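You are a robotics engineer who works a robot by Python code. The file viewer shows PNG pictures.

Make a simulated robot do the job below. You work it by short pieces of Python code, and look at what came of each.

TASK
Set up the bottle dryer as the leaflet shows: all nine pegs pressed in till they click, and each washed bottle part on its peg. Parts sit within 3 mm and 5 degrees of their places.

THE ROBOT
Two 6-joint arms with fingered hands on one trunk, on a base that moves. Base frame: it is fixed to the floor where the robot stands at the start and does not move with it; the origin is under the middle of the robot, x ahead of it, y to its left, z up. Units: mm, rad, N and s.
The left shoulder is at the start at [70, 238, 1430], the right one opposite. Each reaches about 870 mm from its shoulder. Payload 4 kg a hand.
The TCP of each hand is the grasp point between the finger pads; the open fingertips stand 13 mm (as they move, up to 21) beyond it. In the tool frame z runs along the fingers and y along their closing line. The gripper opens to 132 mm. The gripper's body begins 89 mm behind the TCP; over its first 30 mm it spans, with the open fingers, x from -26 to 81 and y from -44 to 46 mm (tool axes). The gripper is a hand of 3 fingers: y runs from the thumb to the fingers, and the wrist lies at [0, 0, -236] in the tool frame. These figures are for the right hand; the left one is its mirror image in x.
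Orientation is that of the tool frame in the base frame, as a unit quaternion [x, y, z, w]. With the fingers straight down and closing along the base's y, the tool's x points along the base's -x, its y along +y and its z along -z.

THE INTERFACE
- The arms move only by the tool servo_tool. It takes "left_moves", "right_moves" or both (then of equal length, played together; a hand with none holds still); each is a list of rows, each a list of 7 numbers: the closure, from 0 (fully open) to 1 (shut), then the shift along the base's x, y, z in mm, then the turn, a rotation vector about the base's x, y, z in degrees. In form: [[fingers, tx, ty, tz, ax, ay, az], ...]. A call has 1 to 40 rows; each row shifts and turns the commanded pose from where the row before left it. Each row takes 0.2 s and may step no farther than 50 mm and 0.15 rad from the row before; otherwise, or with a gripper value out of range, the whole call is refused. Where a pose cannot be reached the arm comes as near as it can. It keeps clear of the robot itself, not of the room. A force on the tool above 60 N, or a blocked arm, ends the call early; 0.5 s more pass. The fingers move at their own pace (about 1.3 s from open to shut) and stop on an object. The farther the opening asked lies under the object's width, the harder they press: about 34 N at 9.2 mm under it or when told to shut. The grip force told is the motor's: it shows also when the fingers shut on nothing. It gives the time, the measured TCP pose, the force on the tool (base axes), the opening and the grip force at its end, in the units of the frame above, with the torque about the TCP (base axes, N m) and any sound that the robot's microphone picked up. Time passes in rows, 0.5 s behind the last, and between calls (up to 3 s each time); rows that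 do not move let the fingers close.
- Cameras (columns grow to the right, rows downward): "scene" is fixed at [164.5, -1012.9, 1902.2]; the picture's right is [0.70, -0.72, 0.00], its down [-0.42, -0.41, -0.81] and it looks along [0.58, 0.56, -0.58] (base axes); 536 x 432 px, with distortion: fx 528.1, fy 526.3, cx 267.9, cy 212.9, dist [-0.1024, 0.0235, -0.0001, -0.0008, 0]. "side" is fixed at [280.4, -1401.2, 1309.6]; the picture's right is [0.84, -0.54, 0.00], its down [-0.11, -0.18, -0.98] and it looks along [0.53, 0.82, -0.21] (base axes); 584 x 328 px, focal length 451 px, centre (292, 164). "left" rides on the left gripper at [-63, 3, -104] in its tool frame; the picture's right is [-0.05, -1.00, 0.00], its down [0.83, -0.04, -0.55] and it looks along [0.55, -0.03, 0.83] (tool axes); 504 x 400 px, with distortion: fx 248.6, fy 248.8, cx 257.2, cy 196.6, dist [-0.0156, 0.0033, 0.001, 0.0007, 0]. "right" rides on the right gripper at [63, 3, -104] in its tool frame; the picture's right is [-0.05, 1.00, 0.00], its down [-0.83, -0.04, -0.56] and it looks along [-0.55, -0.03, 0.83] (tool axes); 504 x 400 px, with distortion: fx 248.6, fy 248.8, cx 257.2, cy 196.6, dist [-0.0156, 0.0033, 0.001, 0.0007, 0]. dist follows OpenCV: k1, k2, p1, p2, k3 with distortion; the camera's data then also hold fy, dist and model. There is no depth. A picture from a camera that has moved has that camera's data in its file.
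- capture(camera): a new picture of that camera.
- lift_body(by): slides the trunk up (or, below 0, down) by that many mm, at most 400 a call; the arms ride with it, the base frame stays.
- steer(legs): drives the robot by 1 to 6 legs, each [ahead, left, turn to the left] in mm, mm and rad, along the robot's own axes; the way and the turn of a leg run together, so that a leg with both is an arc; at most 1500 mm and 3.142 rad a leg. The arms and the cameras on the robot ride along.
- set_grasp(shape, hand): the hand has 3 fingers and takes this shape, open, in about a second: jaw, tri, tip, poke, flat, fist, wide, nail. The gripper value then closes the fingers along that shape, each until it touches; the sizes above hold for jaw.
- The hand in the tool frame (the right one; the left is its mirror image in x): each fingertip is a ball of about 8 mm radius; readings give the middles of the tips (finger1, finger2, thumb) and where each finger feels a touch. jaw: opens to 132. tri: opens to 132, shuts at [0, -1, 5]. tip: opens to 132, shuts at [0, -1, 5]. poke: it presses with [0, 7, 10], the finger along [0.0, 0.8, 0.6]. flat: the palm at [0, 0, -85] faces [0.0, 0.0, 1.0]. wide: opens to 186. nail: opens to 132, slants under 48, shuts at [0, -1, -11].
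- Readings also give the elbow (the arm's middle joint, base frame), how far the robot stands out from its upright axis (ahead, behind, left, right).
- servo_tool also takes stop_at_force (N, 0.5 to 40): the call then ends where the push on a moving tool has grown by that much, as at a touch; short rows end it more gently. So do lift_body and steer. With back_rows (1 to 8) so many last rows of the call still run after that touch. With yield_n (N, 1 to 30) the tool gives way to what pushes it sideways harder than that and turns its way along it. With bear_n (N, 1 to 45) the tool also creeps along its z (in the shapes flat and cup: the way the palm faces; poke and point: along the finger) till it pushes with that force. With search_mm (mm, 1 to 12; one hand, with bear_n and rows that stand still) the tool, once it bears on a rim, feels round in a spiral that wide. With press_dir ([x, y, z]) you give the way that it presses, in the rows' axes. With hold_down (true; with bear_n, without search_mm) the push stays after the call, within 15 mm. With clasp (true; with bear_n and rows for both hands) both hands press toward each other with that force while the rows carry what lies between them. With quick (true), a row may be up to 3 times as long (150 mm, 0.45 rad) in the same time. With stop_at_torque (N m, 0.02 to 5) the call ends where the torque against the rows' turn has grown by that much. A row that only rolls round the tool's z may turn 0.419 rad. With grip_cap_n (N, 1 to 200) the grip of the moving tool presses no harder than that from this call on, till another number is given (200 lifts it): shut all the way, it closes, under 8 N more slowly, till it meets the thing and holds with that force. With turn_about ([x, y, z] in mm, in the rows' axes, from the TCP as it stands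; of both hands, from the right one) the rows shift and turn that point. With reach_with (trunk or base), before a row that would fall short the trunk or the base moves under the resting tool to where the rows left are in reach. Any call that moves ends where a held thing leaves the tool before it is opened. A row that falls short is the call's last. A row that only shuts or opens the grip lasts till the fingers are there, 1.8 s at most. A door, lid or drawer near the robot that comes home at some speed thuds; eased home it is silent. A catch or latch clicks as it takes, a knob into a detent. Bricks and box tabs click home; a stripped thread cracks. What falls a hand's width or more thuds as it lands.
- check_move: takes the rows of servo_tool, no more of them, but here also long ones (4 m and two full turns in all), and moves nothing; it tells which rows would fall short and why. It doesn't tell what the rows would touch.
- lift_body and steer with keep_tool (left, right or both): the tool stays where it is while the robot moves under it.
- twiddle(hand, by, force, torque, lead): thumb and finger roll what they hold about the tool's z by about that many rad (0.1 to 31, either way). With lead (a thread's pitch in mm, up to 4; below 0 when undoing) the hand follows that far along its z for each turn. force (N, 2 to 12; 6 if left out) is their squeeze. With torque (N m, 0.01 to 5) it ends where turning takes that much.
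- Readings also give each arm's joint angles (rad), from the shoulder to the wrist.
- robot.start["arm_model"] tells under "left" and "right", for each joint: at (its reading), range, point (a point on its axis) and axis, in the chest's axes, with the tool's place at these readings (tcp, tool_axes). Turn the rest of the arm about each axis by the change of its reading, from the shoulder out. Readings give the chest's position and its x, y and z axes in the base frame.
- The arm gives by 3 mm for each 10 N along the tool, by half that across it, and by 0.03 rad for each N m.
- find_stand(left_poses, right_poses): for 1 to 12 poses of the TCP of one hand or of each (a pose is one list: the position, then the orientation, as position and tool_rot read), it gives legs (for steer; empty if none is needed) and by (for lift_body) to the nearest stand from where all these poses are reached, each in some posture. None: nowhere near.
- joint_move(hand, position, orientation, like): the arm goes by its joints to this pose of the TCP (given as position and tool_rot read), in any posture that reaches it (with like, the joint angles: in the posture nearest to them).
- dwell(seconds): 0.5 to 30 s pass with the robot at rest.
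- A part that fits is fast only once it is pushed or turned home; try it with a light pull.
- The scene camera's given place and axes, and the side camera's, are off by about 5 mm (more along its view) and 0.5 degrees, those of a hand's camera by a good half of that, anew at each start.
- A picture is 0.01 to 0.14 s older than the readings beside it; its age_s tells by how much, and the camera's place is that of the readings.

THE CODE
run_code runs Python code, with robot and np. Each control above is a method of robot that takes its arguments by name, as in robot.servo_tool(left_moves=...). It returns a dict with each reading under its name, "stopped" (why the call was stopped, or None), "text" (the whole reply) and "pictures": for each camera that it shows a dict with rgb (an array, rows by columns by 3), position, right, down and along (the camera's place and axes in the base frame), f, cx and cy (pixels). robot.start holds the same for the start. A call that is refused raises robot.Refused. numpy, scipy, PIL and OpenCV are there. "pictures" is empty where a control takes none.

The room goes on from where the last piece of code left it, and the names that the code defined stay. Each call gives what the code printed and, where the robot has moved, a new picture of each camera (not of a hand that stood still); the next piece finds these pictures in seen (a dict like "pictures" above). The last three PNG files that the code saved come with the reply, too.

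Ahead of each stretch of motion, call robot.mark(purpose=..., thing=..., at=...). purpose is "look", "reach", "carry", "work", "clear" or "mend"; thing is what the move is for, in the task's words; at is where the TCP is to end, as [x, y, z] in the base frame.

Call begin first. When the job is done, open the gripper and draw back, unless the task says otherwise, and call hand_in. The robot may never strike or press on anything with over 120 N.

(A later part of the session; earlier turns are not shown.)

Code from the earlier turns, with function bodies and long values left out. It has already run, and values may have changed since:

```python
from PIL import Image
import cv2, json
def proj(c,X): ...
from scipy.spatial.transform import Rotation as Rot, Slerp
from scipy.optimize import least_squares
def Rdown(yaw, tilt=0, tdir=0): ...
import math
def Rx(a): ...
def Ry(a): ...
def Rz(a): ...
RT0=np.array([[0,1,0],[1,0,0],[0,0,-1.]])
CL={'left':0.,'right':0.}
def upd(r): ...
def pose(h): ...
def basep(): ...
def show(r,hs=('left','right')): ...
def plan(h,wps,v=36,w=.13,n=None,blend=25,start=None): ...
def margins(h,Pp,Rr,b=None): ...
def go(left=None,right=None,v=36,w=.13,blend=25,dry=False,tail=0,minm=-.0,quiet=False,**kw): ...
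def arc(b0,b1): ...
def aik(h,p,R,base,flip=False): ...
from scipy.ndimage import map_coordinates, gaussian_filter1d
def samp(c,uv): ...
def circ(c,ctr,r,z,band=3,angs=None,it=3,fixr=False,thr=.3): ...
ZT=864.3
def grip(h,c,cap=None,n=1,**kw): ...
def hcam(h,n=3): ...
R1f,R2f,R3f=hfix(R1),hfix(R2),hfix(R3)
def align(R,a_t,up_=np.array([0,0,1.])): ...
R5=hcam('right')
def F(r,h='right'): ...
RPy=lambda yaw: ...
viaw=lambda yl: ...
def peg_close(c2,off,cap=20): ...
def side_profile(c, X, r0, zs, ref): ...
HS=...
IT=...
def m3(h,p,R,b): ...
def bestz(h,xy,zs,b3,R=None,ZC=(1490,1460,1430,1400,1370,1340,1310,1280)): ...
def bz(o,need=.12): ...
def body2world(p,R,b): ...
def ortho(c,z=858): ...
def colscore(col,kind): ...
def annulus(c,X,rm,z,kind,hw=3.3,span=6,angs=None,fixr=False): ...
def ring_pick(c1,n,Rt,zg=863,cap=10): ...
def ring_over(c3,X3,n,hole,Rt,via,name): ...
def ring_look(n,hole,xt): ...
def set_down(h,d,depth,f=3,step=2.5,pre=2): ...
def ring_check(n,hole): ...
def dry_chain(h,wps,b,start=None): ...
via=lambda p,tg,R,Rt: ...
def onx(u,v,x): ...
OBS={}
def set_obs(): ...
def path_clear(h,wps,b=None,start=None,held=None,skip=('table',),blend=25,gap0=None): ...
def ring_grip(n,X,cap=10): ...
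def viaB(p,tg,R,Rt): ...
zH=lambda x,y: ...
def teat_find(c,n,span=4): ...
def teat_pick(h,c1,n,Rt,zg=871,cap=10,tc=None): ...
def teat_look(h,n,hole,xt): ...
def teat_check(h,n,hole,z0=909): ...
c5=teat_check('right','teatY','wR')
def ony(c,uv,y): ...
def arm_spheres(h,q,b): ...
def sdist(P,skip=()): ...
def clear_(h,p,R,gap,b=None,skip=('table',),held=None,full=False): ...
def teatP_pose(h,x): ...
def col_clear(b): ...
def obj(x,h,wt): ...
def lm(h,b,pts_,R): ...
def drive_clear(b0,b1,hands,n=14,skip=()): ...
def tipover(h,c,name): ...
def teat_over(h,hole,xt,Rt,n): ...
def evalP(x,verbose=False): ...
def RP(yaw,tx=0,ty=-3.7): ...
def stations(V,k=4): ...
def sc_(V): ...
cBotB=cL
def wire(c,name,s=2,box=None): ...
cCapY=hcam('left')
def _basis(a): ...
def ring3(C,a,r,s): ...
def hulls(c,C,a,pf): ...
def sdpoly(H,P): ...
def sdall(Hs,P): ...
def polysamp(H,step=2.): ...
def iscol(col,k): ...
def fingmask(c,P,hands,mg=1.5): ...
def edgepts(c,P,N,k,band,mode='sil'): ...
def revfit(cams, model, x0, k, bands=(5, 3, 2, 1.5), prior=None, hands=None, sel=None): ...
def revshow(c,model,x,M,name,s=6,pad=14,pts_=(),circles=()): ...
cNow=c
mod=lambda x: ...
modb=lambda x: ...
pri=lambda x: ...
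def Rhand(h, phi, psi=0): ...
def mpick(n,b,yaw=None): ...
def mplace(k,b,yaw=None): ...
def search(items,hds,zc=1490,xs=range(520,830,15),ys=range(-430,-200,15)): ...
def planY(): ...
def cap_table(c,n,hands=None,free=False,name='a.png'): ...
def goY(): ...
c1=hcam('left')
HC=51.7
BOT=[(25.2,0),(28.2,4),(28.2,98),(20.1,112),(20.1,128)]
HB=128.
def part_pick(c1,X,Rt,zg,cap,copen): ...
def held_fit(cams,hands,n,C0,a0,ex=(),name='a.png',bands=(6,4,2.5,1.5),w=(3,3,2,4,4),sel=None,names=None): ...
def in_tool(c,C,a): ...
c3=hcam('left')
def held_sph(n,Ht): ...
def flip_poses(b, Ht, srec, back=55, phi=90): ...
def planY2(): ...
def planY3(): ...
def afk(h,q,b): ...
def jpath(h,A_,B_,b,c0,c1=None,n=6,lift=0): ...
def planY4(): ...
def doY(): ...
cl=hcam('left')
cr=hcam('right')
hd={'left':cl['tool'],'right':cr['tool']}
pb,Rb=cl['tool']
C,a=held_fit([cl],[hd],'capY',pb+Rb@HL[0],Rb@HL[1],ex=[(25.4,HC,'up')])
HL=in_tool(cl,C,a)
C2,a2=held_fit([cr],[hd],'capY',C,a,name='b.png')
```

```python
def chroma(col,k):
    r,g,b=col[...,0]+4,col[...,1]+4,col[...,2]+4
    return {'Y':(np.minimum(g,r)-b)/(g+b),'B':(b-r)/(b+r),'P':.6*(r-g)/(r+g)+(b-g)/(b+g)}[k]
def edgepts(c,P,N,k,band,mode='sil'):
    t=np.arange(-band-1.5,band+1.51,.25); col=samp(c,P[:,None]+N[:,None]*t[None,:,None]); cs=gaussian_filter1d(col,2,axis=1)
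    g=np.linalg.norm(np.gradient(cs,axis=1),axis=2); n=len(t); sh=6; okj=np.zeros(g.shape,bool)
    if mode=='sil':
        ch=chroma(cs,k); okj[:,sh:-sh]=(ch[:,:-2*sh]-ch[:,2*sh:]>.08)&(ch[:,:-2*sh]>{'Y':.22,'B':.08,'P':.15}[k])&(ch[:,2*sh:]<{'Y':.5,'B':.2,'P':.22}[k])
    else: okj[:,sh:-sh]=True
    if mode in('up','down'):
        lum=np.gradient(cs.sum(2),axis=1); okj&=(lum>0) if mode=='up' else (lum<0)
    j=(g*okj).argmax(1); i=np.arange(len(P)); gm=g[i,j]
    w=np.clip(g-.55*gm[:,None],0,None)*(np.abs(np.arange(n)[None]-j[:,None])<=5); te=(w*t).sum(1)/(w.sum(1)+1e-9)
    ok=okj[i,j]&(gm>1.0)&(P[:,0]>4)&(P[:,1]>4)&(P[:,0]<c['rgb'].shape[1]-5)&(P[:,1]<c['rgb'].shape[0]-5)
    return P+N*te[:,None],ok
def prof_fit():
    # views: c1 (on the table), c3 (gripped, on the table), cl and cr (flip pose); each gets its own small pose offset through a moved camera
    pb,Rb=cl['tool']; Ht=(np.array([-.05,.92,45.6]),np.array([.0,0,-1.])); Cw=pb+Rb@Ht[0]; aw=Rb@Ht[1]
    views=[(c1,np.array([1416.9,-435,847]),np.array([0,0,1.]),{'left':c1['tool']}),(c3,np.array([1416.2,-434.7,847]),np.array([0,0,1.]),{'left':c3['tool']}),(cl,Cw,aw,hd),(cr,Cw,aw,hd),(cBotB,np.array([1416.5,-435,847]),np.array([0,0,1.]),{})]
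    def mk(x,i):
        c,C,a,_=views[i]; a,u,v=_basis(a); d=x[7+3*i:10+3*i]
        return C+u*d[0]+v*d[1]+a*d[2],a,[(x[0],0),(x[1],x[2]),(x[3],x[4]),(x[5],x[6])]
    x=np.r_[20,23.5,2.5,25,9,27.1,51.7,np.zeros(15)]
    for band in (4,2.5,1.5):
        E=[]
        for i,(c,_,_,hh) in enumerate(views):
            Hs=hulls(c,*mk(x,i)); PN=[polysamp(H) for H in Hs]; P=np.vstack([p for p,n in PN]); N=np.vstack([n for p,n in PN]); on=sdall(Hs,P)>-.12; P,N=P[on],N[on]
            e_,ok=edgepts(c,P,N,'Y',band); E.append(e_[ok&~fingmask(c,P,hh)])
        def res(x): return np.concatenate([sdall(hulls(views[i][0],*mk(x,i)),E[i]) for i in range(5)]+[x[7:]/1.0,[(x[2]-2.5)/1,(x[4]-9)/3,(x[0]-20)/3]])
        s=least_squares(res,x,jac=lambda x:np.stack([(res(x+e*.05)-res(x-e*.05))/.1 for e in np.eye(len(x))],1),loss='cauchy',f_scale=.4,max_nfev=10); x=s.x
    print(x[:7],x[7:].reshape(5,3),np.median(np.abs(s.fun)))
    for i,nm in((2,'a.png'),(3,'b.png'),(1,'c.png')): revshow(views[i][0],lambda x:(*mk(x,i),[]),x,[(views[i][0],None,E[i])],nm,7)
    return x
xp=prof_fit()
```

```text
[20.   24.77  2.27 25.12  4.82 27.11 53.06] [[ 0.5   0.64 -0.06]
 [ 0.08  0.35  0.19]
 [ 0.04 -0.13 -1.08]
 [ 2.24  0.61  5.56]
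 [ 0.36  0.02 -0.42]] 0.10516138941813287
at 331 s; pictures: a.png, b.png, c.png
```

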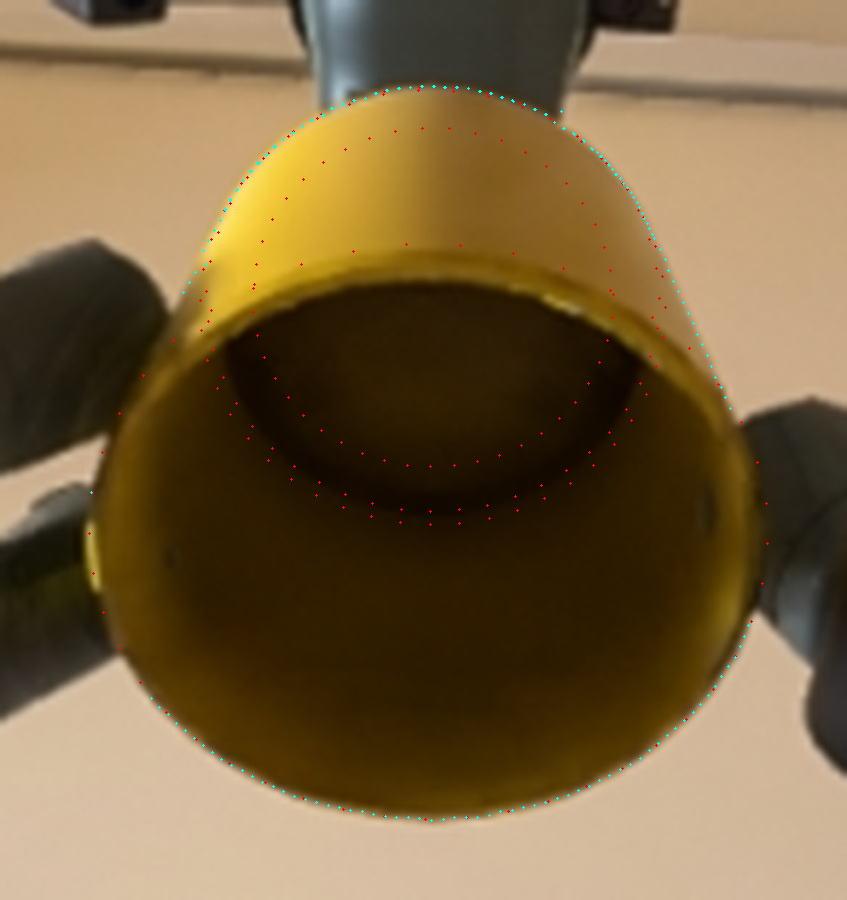

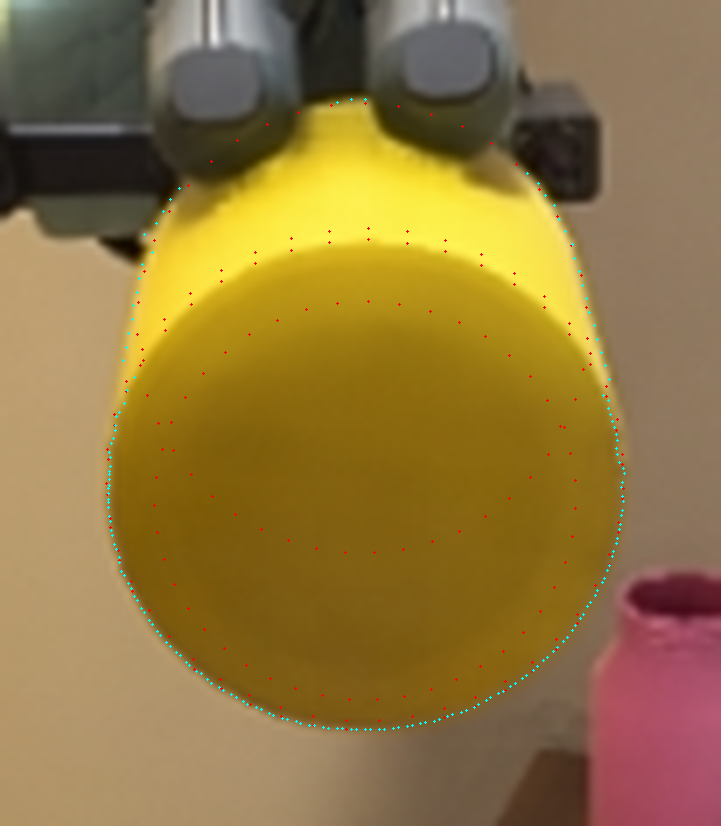

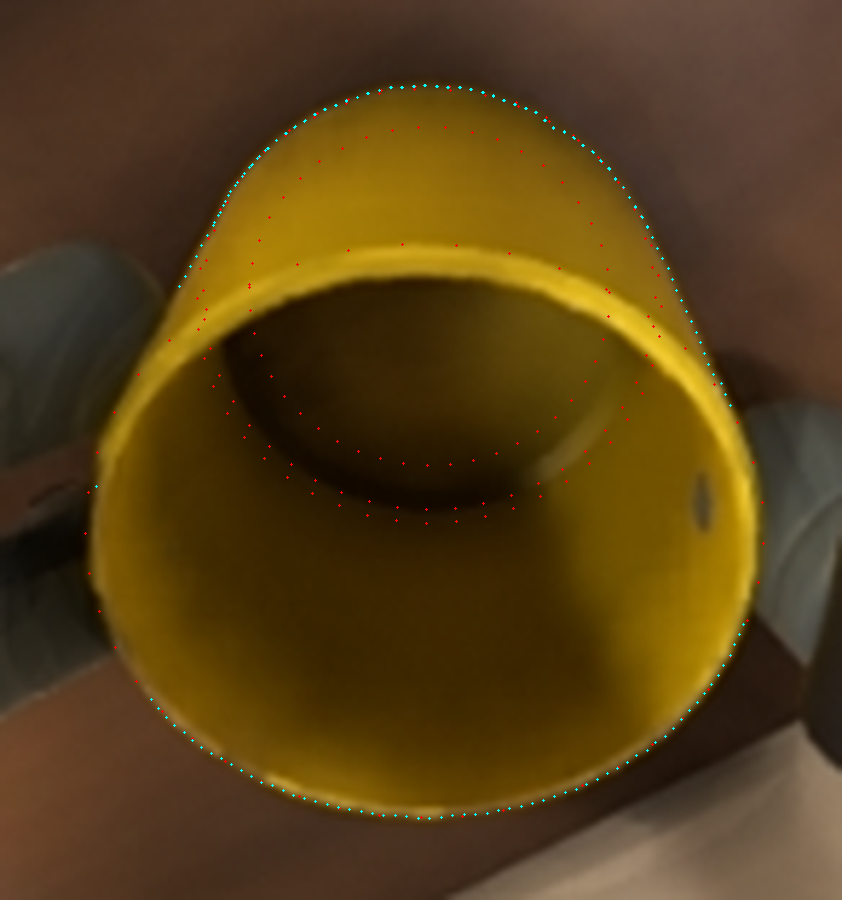

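```python
CAP=[(24.,0),(24.9,1.8),(27.1,52.5)]; HC=52.5
BIAS={'left':np.array([.7,.7,3.]),'right':np.array([-1.3,.7,3.])}   # camera-frame minus true tool-frame
def take_over(n,HL,srec,cap,copen,cr=None,HRc=None):
    pl,Rl=pose('left'); p,R=pose('right'); C=pl+Rl@(HL[0]-BIAS['left']); a=Rl@HL[1]
    if HRc is not None:
        C2=p+R@(HRc[0]-BIAS['right']); print('left says',R.T@(C-p),'right cam says',R.T@(C2-p)); C=(C+C2)/2
    Rr=align(R,np.array([0,0,1.]),a); t=C+a*(srec-4.5)-Rr@np.array([0,.55,0])
    robot.mark(purpose='reach',thing=NAME[n],at=t.tolist())
    r=go(right=[(t-a*(np.linalg.norm(t-p)*.65),Rr,copen),(t,Rr,copen)],v=20,blend=5,quiet=True); print(pose('right')[0],t,r['stopped'],r.get('right_touch'),r['right_ft_force'],r['left_ft_force'])
    if r['stopped'] or r.get('right_touch'): return r
    r=upd(robot.servo_tool(right_moves=[[1,0,0,0,0,0,0]]*3,grip_cap_n=cap)); CL['right']=1
    for h in('left','right'): print(h,'gap',r[h+'_finger_gap'],'grip',r[h+'_finger_force'],'touch',r.get(h+'_touch'),'F',F(r,h),'M',r[h+'_moment'])
    print(r['stopped'],r.get('heard')); return r
NAME={a+b:c+' '+d for a,d in(('cap','cap'),('bot','bottle')) for b,c in(('Y','yellow'),('B','blue'),('P','pink'))}
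HL=(np.array([.1,.9,45.8]),np.array([0,0,-1.]))
r=take_over('capY',HL,13,12,.47,HRc=(np.array([-2.2,.8,53.8]),None))
```

```text
left says [ 1.32  0.12 49.15] right cam says [-0.9  0.1 50.8]
[1064.1 -123.4 1149.7] [1064.96 -124.12 1148.94] None None [0.0, 0.1, 1.2] [-0.3, 0.5, -0.4]
left gap 45.3 grip 11.4 touch [[-9.0, 25.5, 5.3], [10.2, 25.4, 5.1], [-1.2, -24.9, 4.2]] F [-0.22 -0.06 -0.14] M [0.02, 0.02, -0.05]
right gap 43.8 grip 11.8 touch [[8.0, 26.2, 5.1], [-8.2, 25.0, 4.8], [0.7, -23.0, 4.9]] F [ 0.41 -0.01 -0.11] M [0.0, 0.02, -0.02]
None None
at 335 s; pictures: scene, right, side
```

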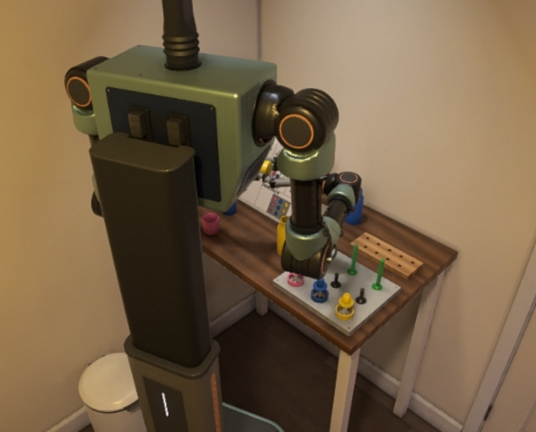

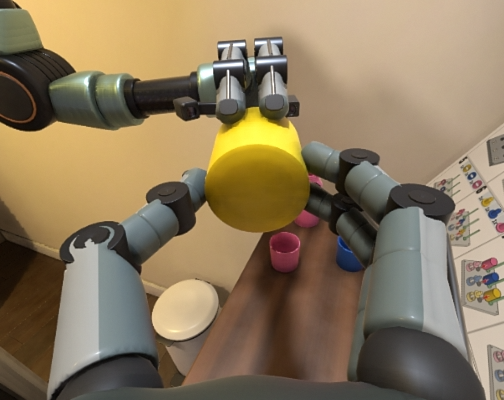

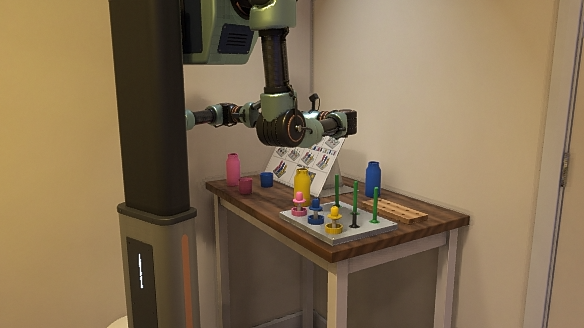

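```python
L_=[]
for k,v in list(globals().items()):
    if isinstance(v,dict) and 'rgb' in v and 'position' in v:
        uv=[proj(v,(*HS[h],ZT))[0] for h in HS]; dep=[(np.array([*HS[h],ZT])-v['position'])@v['along'] for h in HS]
        vis=sum(1 for q,d in zip(uv,dep) if d>30 and 0<q[0]<v['rgb'].shape[1] and 0<q[1]<v['rgb'].shape[0])
        if not any(v is w for w in L_): L_.append(v); print(k,v['rgb'].shape[:2],np.round(v['position']),vis,'tool' in v)
for n in ('capB','capP'):
    x,e=cap_table(cr,n,[hd],name='a.png' if n=='capB' else 'b.png'); 
def bot_table(c,n,hands=None,name='a.png',bands=(9,5,2.5,1.5)):
    mod=lambda x:((x[0],x[1],847+x[2]),(0,0,1),BOT,[(18.05,HB,'up')])
    x,e,M,sd=revfit([c],mod,[*IT[n],0],n[-1],prior=lambda x:[x[2]/1.],hands=hands,bands=bands); print(n,x,round(e,2),sd); revshow(c,mod,x,M,name,7); return x,e
x,e=bot_table(cr,'botP',[hd],'c.png'); x,e=bot_table(cl,'botY',[hd],'d.png')
```

```text
S0 (432, 536) [  164. -1013.  1902.] 9 False
D0 (328, 584) [  280. -1401.  1310.] 9 False
R0 (400, 504) [ 571.  -55. 1134.] 9 False
L0 (400, 504) [ 467.  287. 1090.] 0 False
c (400, 504) [ 954. -255. 1031.] 9 True
R1 (400, 504) [1011. -377. 1132.] 9 False
L1c (400, 504) [ 999.   55. 1129.] 0 False
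R2 (400, 504) [1261. -320. 1108.] 0 False
R3 (400, 504) [1268. -319. 1038.] 0 False
R4 (400, 504) [1268. -322. 1095.] 0 True
R1f (400, 504) [1011. -376. 1132.] 9 False
R2f (400, 504) [1261. -319. 1108.] 0 False
R3f (400, 504) [1268. -317. 1038.] 0 False
L1f (400, 504) [ 999.   55. 1129.] 0 False
S0c (432, 536) [  169. -1010.  1909.] 9 False
D0c (328, 584) [  285. -1401.  1310.] 9 False
Sx (432, 536) [  169. -1010.  1909.] 9 False
Dx (328, 584) [  285. -1401.  1310.] 9 False
R5 (400, 504) [1110. -308. 1066.] 5 True
R6 (400, 504) [1111. -312. 1035.] 4 True
R7 (400, 504) [1275. -399. 1108.] 0 True
c2 (400, 504) [1397.  124.  972.] 0 True
c3 (400, 504) [1366. -396.  997.] 0 True
c4 (400, 504) [ 954. -255. 1032.] 9 True
c5 (400, 504) [ 957. -490. 1033.] 9 True
c1 (400, 504) [1368. -397. 1055.] 0 True
L2c (400, 504) [ 624.   67. 1103.] 0 False
cA (400, 504) [1073.  -34. 1138.] 0 True
cTP (400, 504) [1241. -267. 1022.] 0 True
cH (400, 504) [1382. -396. 1153.] 1 True
cl (400, 504) [ 959.  -17. 1152.] 5 True
cs (432, 536) [  169. -1010.  1909.] 9 False
cS (432, 536) [  169. -1010.  1909.] 9 False
cL (400, 504) [1398. -177. 1117.] 2 True
cD (328, 584) [  285. -1401.  1310.] 9 False
cBotB2 (400, 504) [1359. -189. 1138.] 0 True
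cCapY (400, 504) [1153. -347. 1140.] 5 True
cr (400, 504) [1126. -275. 1212.] 0 True
capB [1138.  120.    0.] 0.0 [0.  0.  0.3]
capP [1020.23   92.8    -0.06] 0.2 [0.19 0.41 0.3 ]
botP [1032.61  228.39   -0.03] 0.1 [0.27 0.78 0.3 ]
botY [1111.85 -164.48   -0.12] 0.19 [0.21 0.2  0.25]
at 335 s; pictures: b.png, c.png, d.png
```

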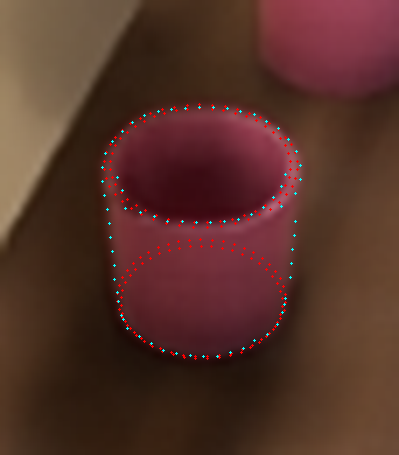

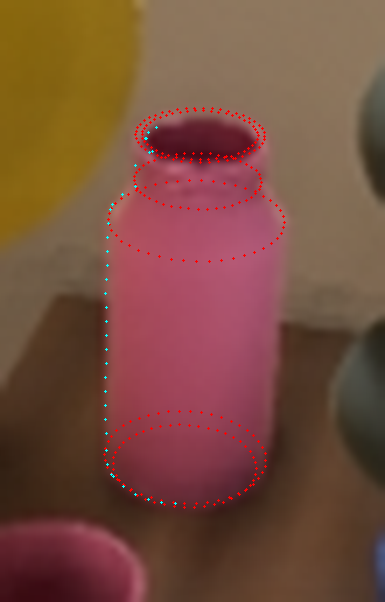

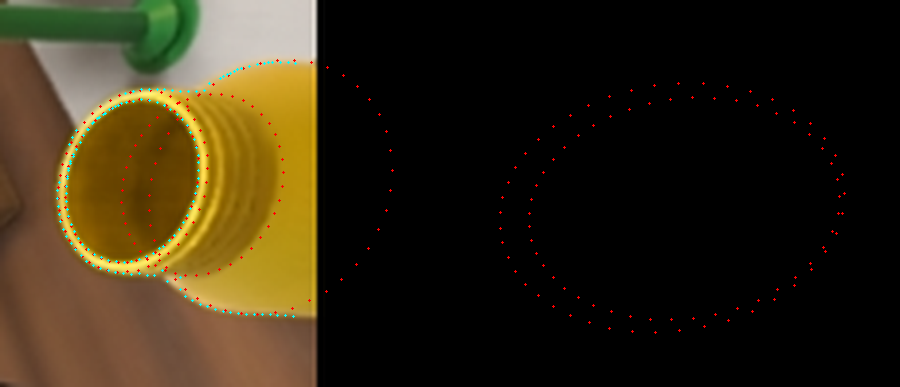

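```python
IT.update(capP=(1021,90),botP=(1035,226),botY=(1113,-164.5),capB=(1136,128))
for n in ('botY','botP'): OBS[n]=(*IT[n],28.5,976)
for n in ('capB','capP'): OBS[n]=(*IT[n],27.5,901)
def ortho2(c,x0,x1,y0,y1,z,s):
    xs=np.arange(x1,x0,-1/s); ys=np.arange(y1,y0,-1/s); X,Y=np.meshgrid(xs,ys,indexing='ij'); P=np.stack([X,Y,np.full(X.shape,z)],-1).reshape(-1,3)
    dep=(P-c['position'])@c['along']; U=proj(c,P); U[dep<20]=-10
    return cv2.remap(c['rgb'],U[:,0].reshape(X.shape).astype(np.float32),U[:,1].reshape(X.shape).astype(np.float32),cv2.INTER_CUBIC)
ims=[ortho2(cc,950,1230,-560,-200,ZT,2) for cc in (R1f,c5,cNow,cCapY)]
Image.fromarray(np.vstack([np.hstack(ims[:2]),np.hstack(ims[2:])])).save('a.png')
for k in HS:
    X,rr,e=circ(R1f,(*HS[k],ZT),16,ZT,3.5); print(k,X,round(rr,2),round(e,2),(X[:2]-HS[k]).round(1))
```

```text
wR [1016.71 -469.75  864.3 ] 16.12 0.08 [ 0.2 -1.5]
wM [1018.06 -379.63  864.3 ] 16.18 0.07 [ 0.3 -0.8]
wL [1019.27 -290.02  864.3 ] 16.05 0.08 [-0.2 -1. ]
kR [1088.69 -470.77  864.3 ] 15.77 0.13 [ 0.1 -1.4]
kM [1089.83 -380.76  864.3 ] 15.72 0.12 [ 0.2 -0.6]
kL [1090.89 -291.16  864.3 ] 15.65 0.1 [ 0.1 -0.9]
gR [1164.65 -471.99  864.3 ] 15.78 0.11 [ 0.3 -1. ]
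gM [1165.71 -381.92  864.3 ] 15.73 0.12 [ 0.  -0.9]
gL [1166.5  -292.21  864.3 ] 15.6 0.16 [-0.7 -1.4]
at 335 s; pictures: a.png
```

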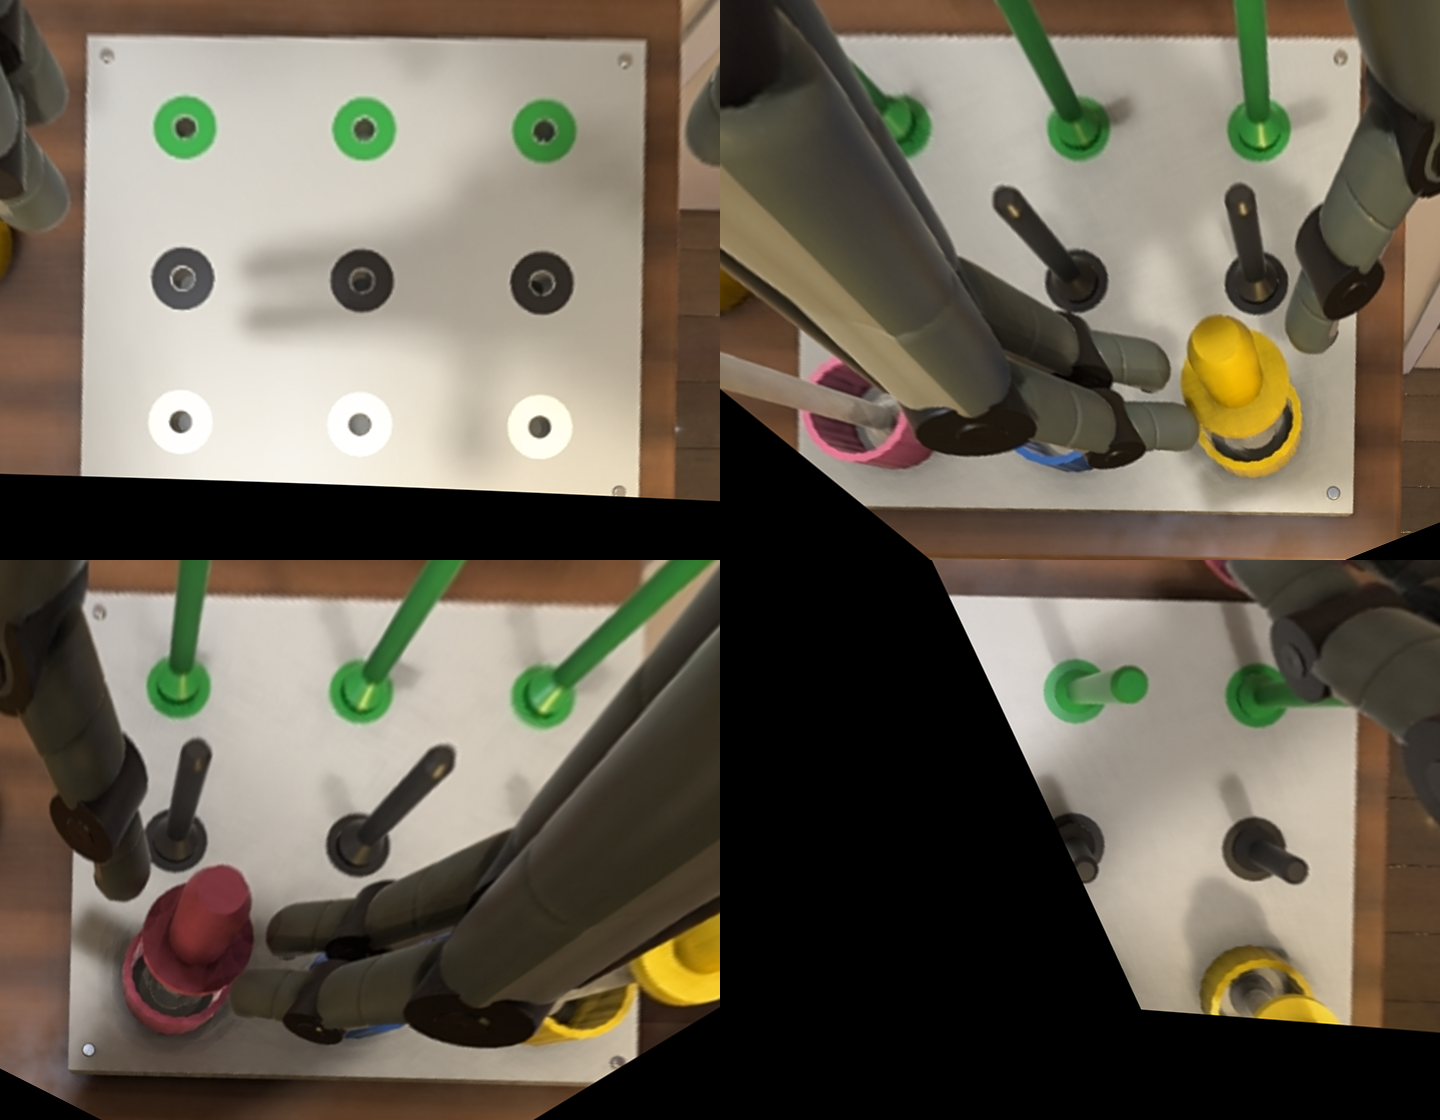

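```python
TH=math.radians(-.76); TO=np.array([1089.7,-380.2]); TQ=np.array([[math.cos(TH),-math.sin(TH)],[math.sin(TH),math.cos(TH)]])
UV={a+b:(u,v) for a,u in(('w',-72),('k',0),('g',76)) for b,v in(('R',-90),('M',0),('L',90))}
def tw(u,v): return TO+TQ@np.array([u,v],float)
HG={k:tw(*UV[k]) for k in UV}
TE=[-114.,121.,-140.,140.]; RD={'w':16.,'k':15.8,'g':15.85}
PLACED={}   # hole -> 'cap'/'bot'
def occl(c,P,bare=False,extra_=(),mg=2.):
    m=np.zeros(len(P),bool); sol=[]
    if not bare:
        for k,xy in HG.items():
            C=np.array([*xy,ZT])
            if k[0]=='w': sol+=[(C,(0,0,1),[(27,0),(27,17)]),(C,(0,0,1),[(6,0),(6,44),(20.5,44),(20.5,48),(11,50),(8,72)])]
            elif k in PLACED:
                pf=CAP if k[0]=='k' else BOT; sol.append((C+[0,0,pf[-1][1]],(0,0,-1),pf))
            else: sol.append((C,(0,0,1),[(11,0),(11,2.5),(5.5,6),(6,43 if k[0]=='k' else 108)]))
    for C,a,pf in sol+list(extra_):
        X=np.vstack([ring3(C,a,r,s)[::6] for r,s in pf]); dep=(X-c['position'])@c['along']
        if dep.min()<15:
            pf=[(r,s) for r,s in pf if ((ring3(C,a,r,s)[::6]-c['position'])@c['along']).min()>15]
            if len(pf)<2: continue
        m|=sdall(hulls(c,C,a,pf),P)<mg
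    return m
def movecam(c,x):
    d=dict(c); Q=Rot.from_rotvec(np.radians(x[:3])).as_matrix()
    for k in('right','down','along'): d[k]=Q@c[k]
    d['position']=c['position']+x[3:6]
    if 'tool' in c: d['tool']=(d['position']+Q@(c['tool'][0]-c['position']),Q@c['tool'][1])
    return d
def trayfeat(te):
    X=[];D=[];tag=[]
    for k,xy in HG.items():
        for t in np.radians(np.arange(0,360,10)):
            d=np.array([math.cos(t),math.sin(t)]); X.append(xy+RD[k[0]]*d); D.append(d); tag.append(k)
    for i,(u,v,du,dv) in enumerate([(te[0],None,-1,0),(te[1],None,1,0),(None,te[2],0,-1),(None,te[3],0,1)]):
        for t in (np.arange(-134,135,4.) if v is None else np.arange(-108,116,4.)):
            X.append(tw(t if u is None else u,t if v is None else v)); D.append(TQ@np.array([du,dv],float)); tag.append('e%d'%i)
    X=np.c_[np.array(X),np.full(len(X),ZT)]; return X,np.c_[np.array(D),np.zeros(len(D))],np.array(tag)
def trayfit(c,hands=None,bare=False,extra_=(),name=None,edges=True,verbose=True):
    X,D,tag=trayfeat(TE); x=np.zeros(6); T=np.cross(D,[0,0,1.])
    for band in (5,3,1.8,1.5):
        cc=movecam(c,x); dep=(X-cc['position'])@cc['along']; P=proj(cc,X); Tt=proj(cc,X+T*.5)-P; N=np.stack([Tt[:,1],-Tt[:,0]],1); N/=np.linalg.norm(N,axis=1,keepdims=True); N*=np.sign(((proj(cc,X+D*.5)-P)*N).sum(1))[:,None]
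        ok=(dep>30)&(P[:,0]>6)&(P[:,0]<498)&(P[:,1]>6)&(P[:,1]<(378 if not bare else 394)); ise=np.char.startswith(tag,'e'); isw=np.char.startswith(tag,'w')
        if not edges: ok&=~ise
        idx=np.where(ok)[0]; idx=idx[~occl(cc,P[idx],bare,[(cc['position']+Rot.from_rotvec(np.radians(x[:3])).as_matrix()@(np.array(C)-c['position']),a,pf) for C,a,pf in extra_],1.2)&~fingmask(c,P[idx],hands or {},4)]
        E=np.zeros((len(idx),2)); g=np.zeros(len(idx),bool)
        for mode,mk in(('down',(ise|isw)[idx]),('up',~(ise|isw)[idx])):
            if mk.any(): E[mk],g[mk]=edgepts(c,P[idx][mk],N[idx][mk],'Y',band,mode)
        idx=idx[g]; E=E[g]; w=np.where(ise[idx],.6,1.)
        res=lambda x:np.r_[w*((proj(movecam(c,x),X[idx])-E)*N[idx]).sum(1),x[:3]/.35*.8,x[3:]/2.5*.8]
        s=least_squares(res,x,loss='soft_l1' if band>2.5 else 'cauchy',f_scale=.4); x=s.x
    cc=movecam(c,x); rr=((E-proj(cc,X[idx]))*N[idx]).sum(1); mm=rr/np.abs(((proj(cc,X[idx]+D[idx])-proj(cc,X[idx]))*N[idx]).sum(1))
    if verbose: print('tray lock',x.round(2),'med %.2f px'%np.median(np.abs(rr)),{str(t):(int((tag[idx]==t).sum()),round(float(np.median(mm[tag[idx]==t])),1)) for t in np.unique(tag[idx]) if (tag[idx]==t).sum()>3})
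    if name:
        im=cv2.resize(c['rgb'],None,fx=2,fy=2,interpolation=cv2.INTER_CUBIC)
        for q,r1 in zip(E,rr): cv2.circle(im,(int(q[0]*2+1),int(q[1]*2+1)),1,(0,255,255) if abs(r1)<.6 else (255,0,0),-1)
        Image.fromarray(im).save(name)
    return cc
cc=trayfit(R1f,bare=True,name='a.png')
cc=trayfit(c5,{'right':c5['tool']},name='b.png'); cc=trayfit(cNow,{'left':cNow['tool']},name='c.png'); cc=trayfit(cCapY,{'left':cCapY['tool']}); cc=trayfit(R5,{'right':R5['tool']},bare=True)
print({k:(HG[k]-HS[k]).round(1).tolist() for k in HS})
```

```text
tray lock [ 0.41  0.07  0.08  0.03 -1.46  0.66] med 0.12 px {'e1': (68, 0.6), 'e2': (54, -0.1), 'e3': (52, -0.2), 'gL': (36, -0.1), 'gM': (36, -0.1), 'gR': (36, -0.1), 'kL': (36, -0.1), 'kM': (36, -0.0), 'kR': (36, -0.1), 'wL': (36, 0.1), 'wM': (36, 0.2), 'wR': (36, 0.1)}
tray lock [ 0.38  0.33  0.12  1.29 -3.48 -0.01] med 0.09 px {'e0': (59, 0.0), 'e1': (51, 0.2), 'e2': (23, -0.1), 'gL': (14, -0.1), 'gM': (29, -0.1), 'gR': (30, -0.1), 'kM': (17, -0.1), 'kR': (31, -0.1)}
tray lock [-0.12 -0.12  0.6   2.52 -4.45 -3.15] med 0.09 px {'e0': (62, 0.0), 'e1': (54, 0.2), 'e3': (26, 0.0), 'gL': (31, -0.2), 'gM': (29, -0.1), 'gR': (25, -0.2), 'kL': (23, -0.1), 'kM': (20, -0.2)}
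tray lock [-0.91  0.05  0.59  0.95  0.14 -5.59] med 0.14 px {'e1': (39, 0.3), 'e2': (29, 0.0), 'gM': (29, -0.0), 'gR': (23, 0.0), 'kM': (15, 0.1), 'kR': (31, -0.0)}
tray lock [ 0.35  0.23  0.1   0.29 -2.68 -0.53] med 0.13 px {'e1': (36, 0.6), 'e3': (22, -0.1), 'gL': (30, -0.0), 'gM': (36, -0.0), 'gR': (23, -0.0), 'kL': (27, 0.0), 'kM': (30, 0.0)}
{'wR': [0.0, -0.9], 'wM': [-0.1, -0.4], 'wL': [-0.6, -0.3], 'kR': [-0.1, -0.8], 'kM': [0.1, 0.0], 'kL': [0.1, 0.1], 'gR': [0.2, -0.2], 'gM': [-0.0, -0.2], 'gL': [-0.3, -0.4]}
at 335 s; pictures: a.png, b.png, c.png
```

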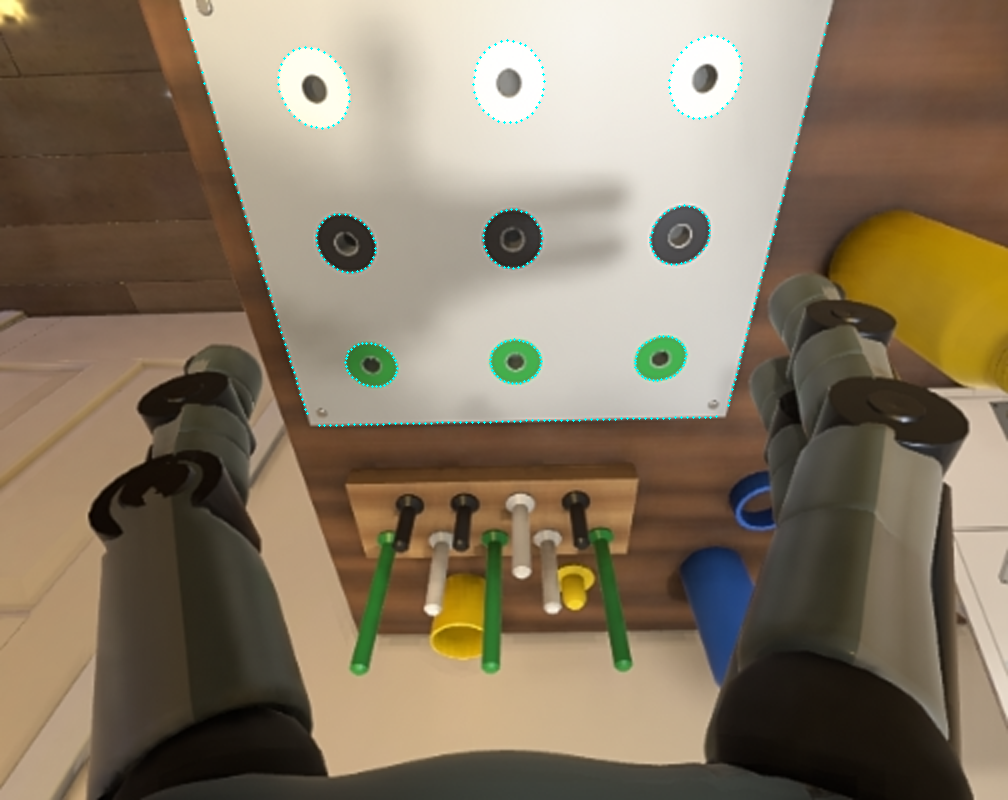

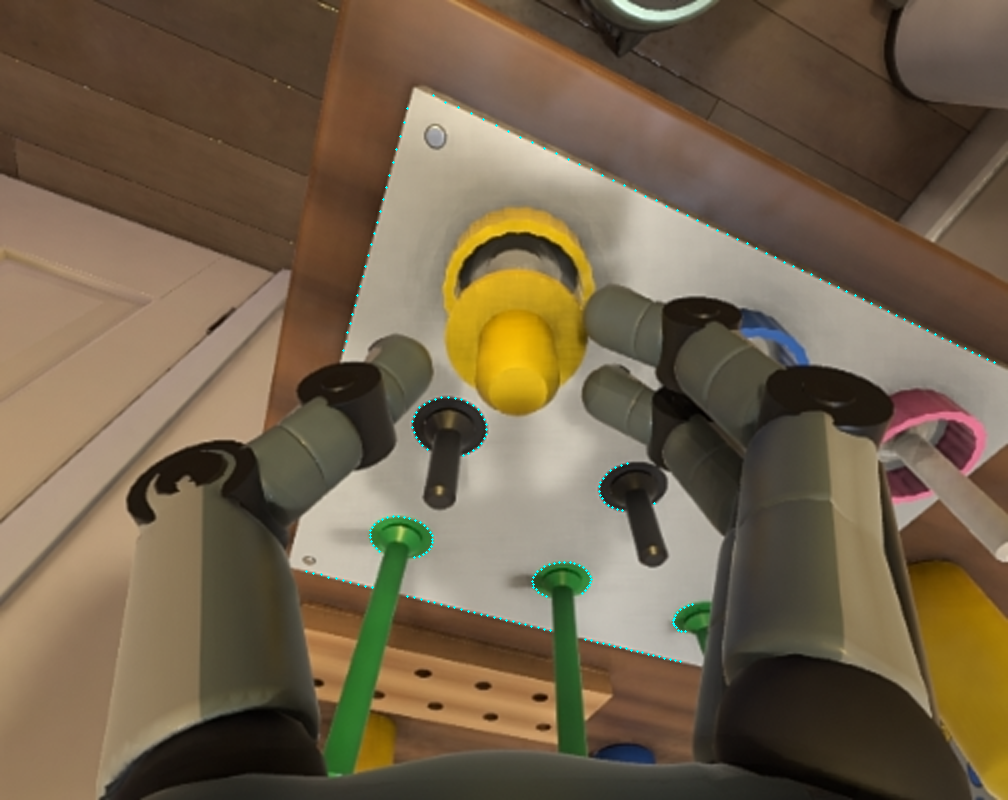

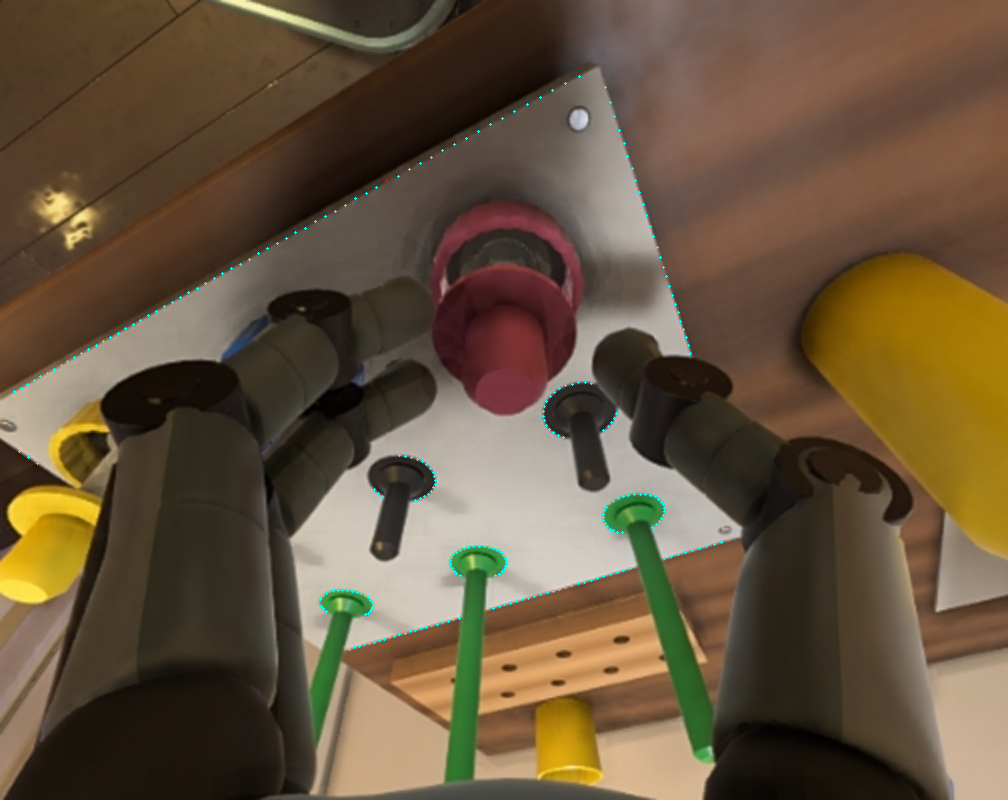

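```python
TE[1]=121.6
robot.mark(purpose='carry',thing='yellow cap',at=[*HG['kR'],964])
r=grip('left',.47); print(r['stopped'],r['left_finger_gap'],r.get('left_touch'),r['right_finger_gap'],r.get('right_touch'),r.get('heard'))
def right_held(n,srec,name='a.png',c=None,Ht=None,others=True):
    c=c or hcam('right'); pb,Rb=c['tool']; hd={'right':c['tool']}
    if others: hd['left']=pose('left')
    Ht=Ht or (np.array([-1.3,1.25,4.5-srec+3]),np.array([0,0,1.])); pf=CAP if n[0]=='c' else BOT
    C,a=held_fit([c],[hd],n,pb+Rb@Ht[0],Rb@Ht[1],name=name,ex=[]); Ht=in_tool(c,C,a); print('closed end',Ht[0],'axis',np.round(Ht[1],3).tolist(),'mouth',Ht[0]+Ht[1]*pf[-1][1]); return Ht,c
HR,c_=right_held('capY',13)
def hover_pose(n,k,HR,yaw,zm,vertical=True):
    H=(CAP if n[0]=='c' else BOT)[-1][1]; R=align(Rdown(yaw),HR[1],np.array([0,0,-1.])) if vertical else Rdown(yaw)
    return np.array([*HG[k],zm])-R@(HR[0]+HR[1]*H),R
def part_ways(n,k,HR,yaw,nxt,copen,lyaw=None,lift=15,zl=None,b=None,check=True):
    b=b or basep(); pl,Rl=pose('left'); pr,Rr=pose('right'); cap=n[0]=='c'
    ph,Rh=hover_pose(n,k,HR,yaw,915 if cap else 980)
    s1=(pr-Rr[:,2]*(22 if cap else 32),Rr); wr=[(*s1,1)]+jpath('right',s1,(ph+[0,0,42 if cap else 0],Rh),b,1,lift=lift)+([(ph,Rh,1)] if cap else [])
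    s2=(pl-Rl[:,2]*(22 if cap else 32),Rl); pg=np.array([*IT[nxt],zl or (952 if nxt[0]=='c' else 1015)]); Rg=Rdown(180+b[2] if lyaw is None else lyaw)
    wl=[(*s2,CL['left'])]+jpath('left',s2,(pg+[0,0,25],Rg),b,CL['left'],copen,lift=10)+[(pg,Rg,copen)]
    if check:
        print('R',path_clear('right',wr,b,held=held_sph(n,HR),gap0=46,skip=(k,),blend=30)); print('L',path_clear('left',wl,b,skip=(),blend=30))
    return wl,wr
wl,wr=part_ways('capY','kR',HR,-35,'capB',.47)
```

```text
None 69.5 None 43.8 [[9.7, 25.4, 5.0], [-7.3, 25.3, 5.0], [0.5, -23.5, 4.6]] None
capY fit [-0.83 -0.13 -0.69  0.65  0.04] e 0.14 sd [0.09 0.03 0.13 0.21 0.1 ] npts [134]
closed end [-0.17  1.4  -6.19] axis [-0.011, -0.001, 1.0] mouth [-0.77  1.36 46.3 ]
R clear 24.3 (teatBp at [1068. -388. 1007.]), margin 0.18
L clear 40.0 (capB at [1136.  128.  952.]), margin 0.12
at 336 s; pictures: scene, left, side, a.png
```

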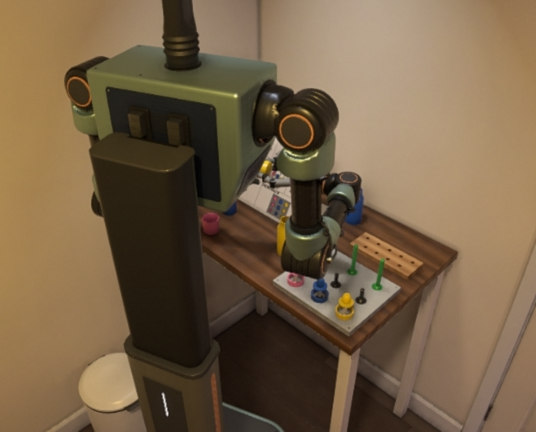

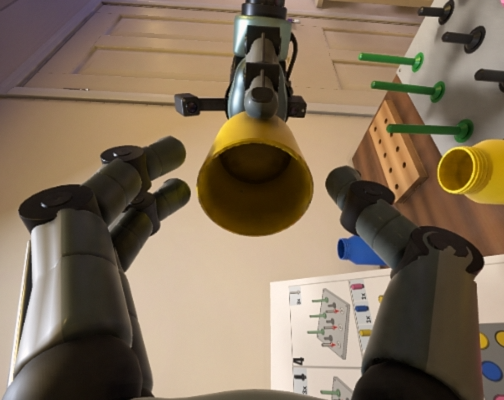

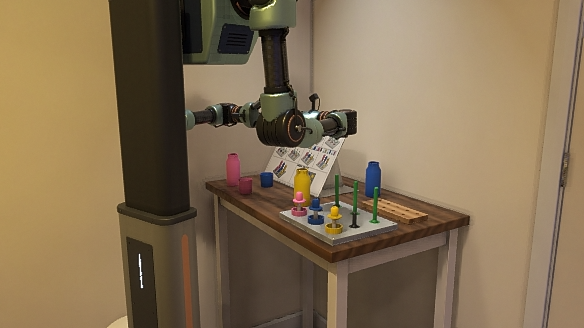

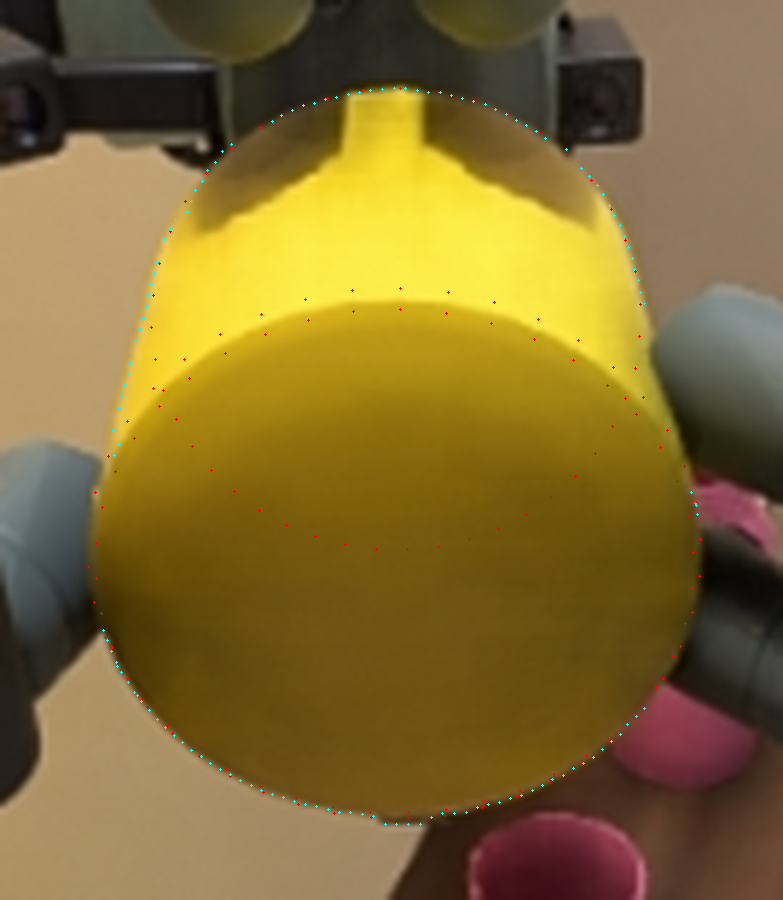

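```python
wl,wr=part_ways('capY','kR',HR,-35,'capB',.47,lift=28)
r=go(left=wl,right=wr,v=40,w=.14,blend=30)
def place_look(n,k,HR,name='a.png'):
    c=hcam('right'); pb,Rb=c['tool']; pf=CAP if n[0]=='c' else BOT; H=pf[-1][1]
    C,a=held_fit([c],[{'right':c['tool']}],n,pb+Rb@HR[0],Rb@HR[1],name=name,bands=(3,2,1.5),w=(2,2,1,2,2)); Ht=in_tool(c,C,a)
    cc=trayfit(c,{'right':c['tool']},extra_=[(C,a,pf)],name='b.png'); pb,Rb=cc['tool']; C=pb+Rb@Ht[0]; a=Rb@Ht[1]; Mo=C+a*H
    print('in tool',Ht[0],np.round(Ht[1],3).tolist(),'| mouth off peg',Mo[:2]-HG[k],'height',round(Mo[2]-ZT,1),'tilt',np.degrees(a[:2]).round(1))
    return Ht,Mo,a,cc
HR,Mo,a,cc=place_look('capY','kR',HR)
```

```text
R clear 24.6 (teatYp at [1088. -471.  977.]), margin 0.18
L clear 40.0 (capB at [1136.  128.  952.]), margin 0.12
left rows 16 min margin 0.126 at 14 q end [ 0.49 -0.08  0.    1.07 -0.07 -1.56 -1.53] elbow [ 837.   29. 1221.]
right rows 16 min margin 0.182 at 0 q end [-0.39  0.53  0.    2.02  0.5  -1.58 -0.38] elbow [ 819. -635. 1223.]
t 340.0 stopped: None base [ 681.8 -258.    20.7 1488.5]
  left [1137.   128.2  950.8] z [-0.004, -0.003, -1.0] x [0.937, 0.35, -0.004] F [-0.5, 0.1, -0.1] M [0.02, -0.02, 0.02] gap 69.9 grip 0.1
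     q [0.478, -0.075, 0.0, 1.091, -0.065, -1.573, -1.541] tips [[-12.1, 43.2, 4.8], [12.5, 42.7, 5.5], [0.5, -43.7, 3.5]]
  right [1089.1 -471.7  961.2] z [-0.011, 0.012, -1.0] x [-0.82, 0.572, 0.016] F [-0.6, 0.3, -0.7] M [-0.02, 0.02, 0.02] gap 44.3 grip 12.3
     q [-0.398, 0.552, 0.0, 2.025, 0.517, -1.567, -0.368] tips [[11.8, 31.1, 5.1], [-12.3, 30.2, 5.1], [0.2, -30.3, 4.3]]
  + right_touch [[7.7, 26.1, 5.0], [-9.6, 25.5, 4.4], [0.7, -22.7, 4.1]]
  + left joints allow a turn about the tool's z of [1.396, -4.538]
  + right joints allow a turn about the tool's z of [3.316, -2.618]
capY fit [-0.03  0.21  0.13  0.26 -0.09] e 0.18 sd [0.12 0.11 0.22 0.26 0.22] npts [139]
tray lock [ 0.08 -0.26  0.11  0.69 -0.85 -0.04] med 0.06 px {'e0': (5, 0.0), 'e1': (19, 0.0), 'e2': (30, 0.0), 'gL': (7, 0.1), 'gM': (31, -0.1), 'kM': (30, 0.0), 'kR': (8, -0.0)}
in tool [ 0.12  1.37 -6.06] [-0.015, -0.004, 1.0] | mouth off peg [ 2.54 -1.26] height 50.4 tilt [0.3 0. ]
at 340 s; pictures: scene, right, left, side, a.png, b.png
```

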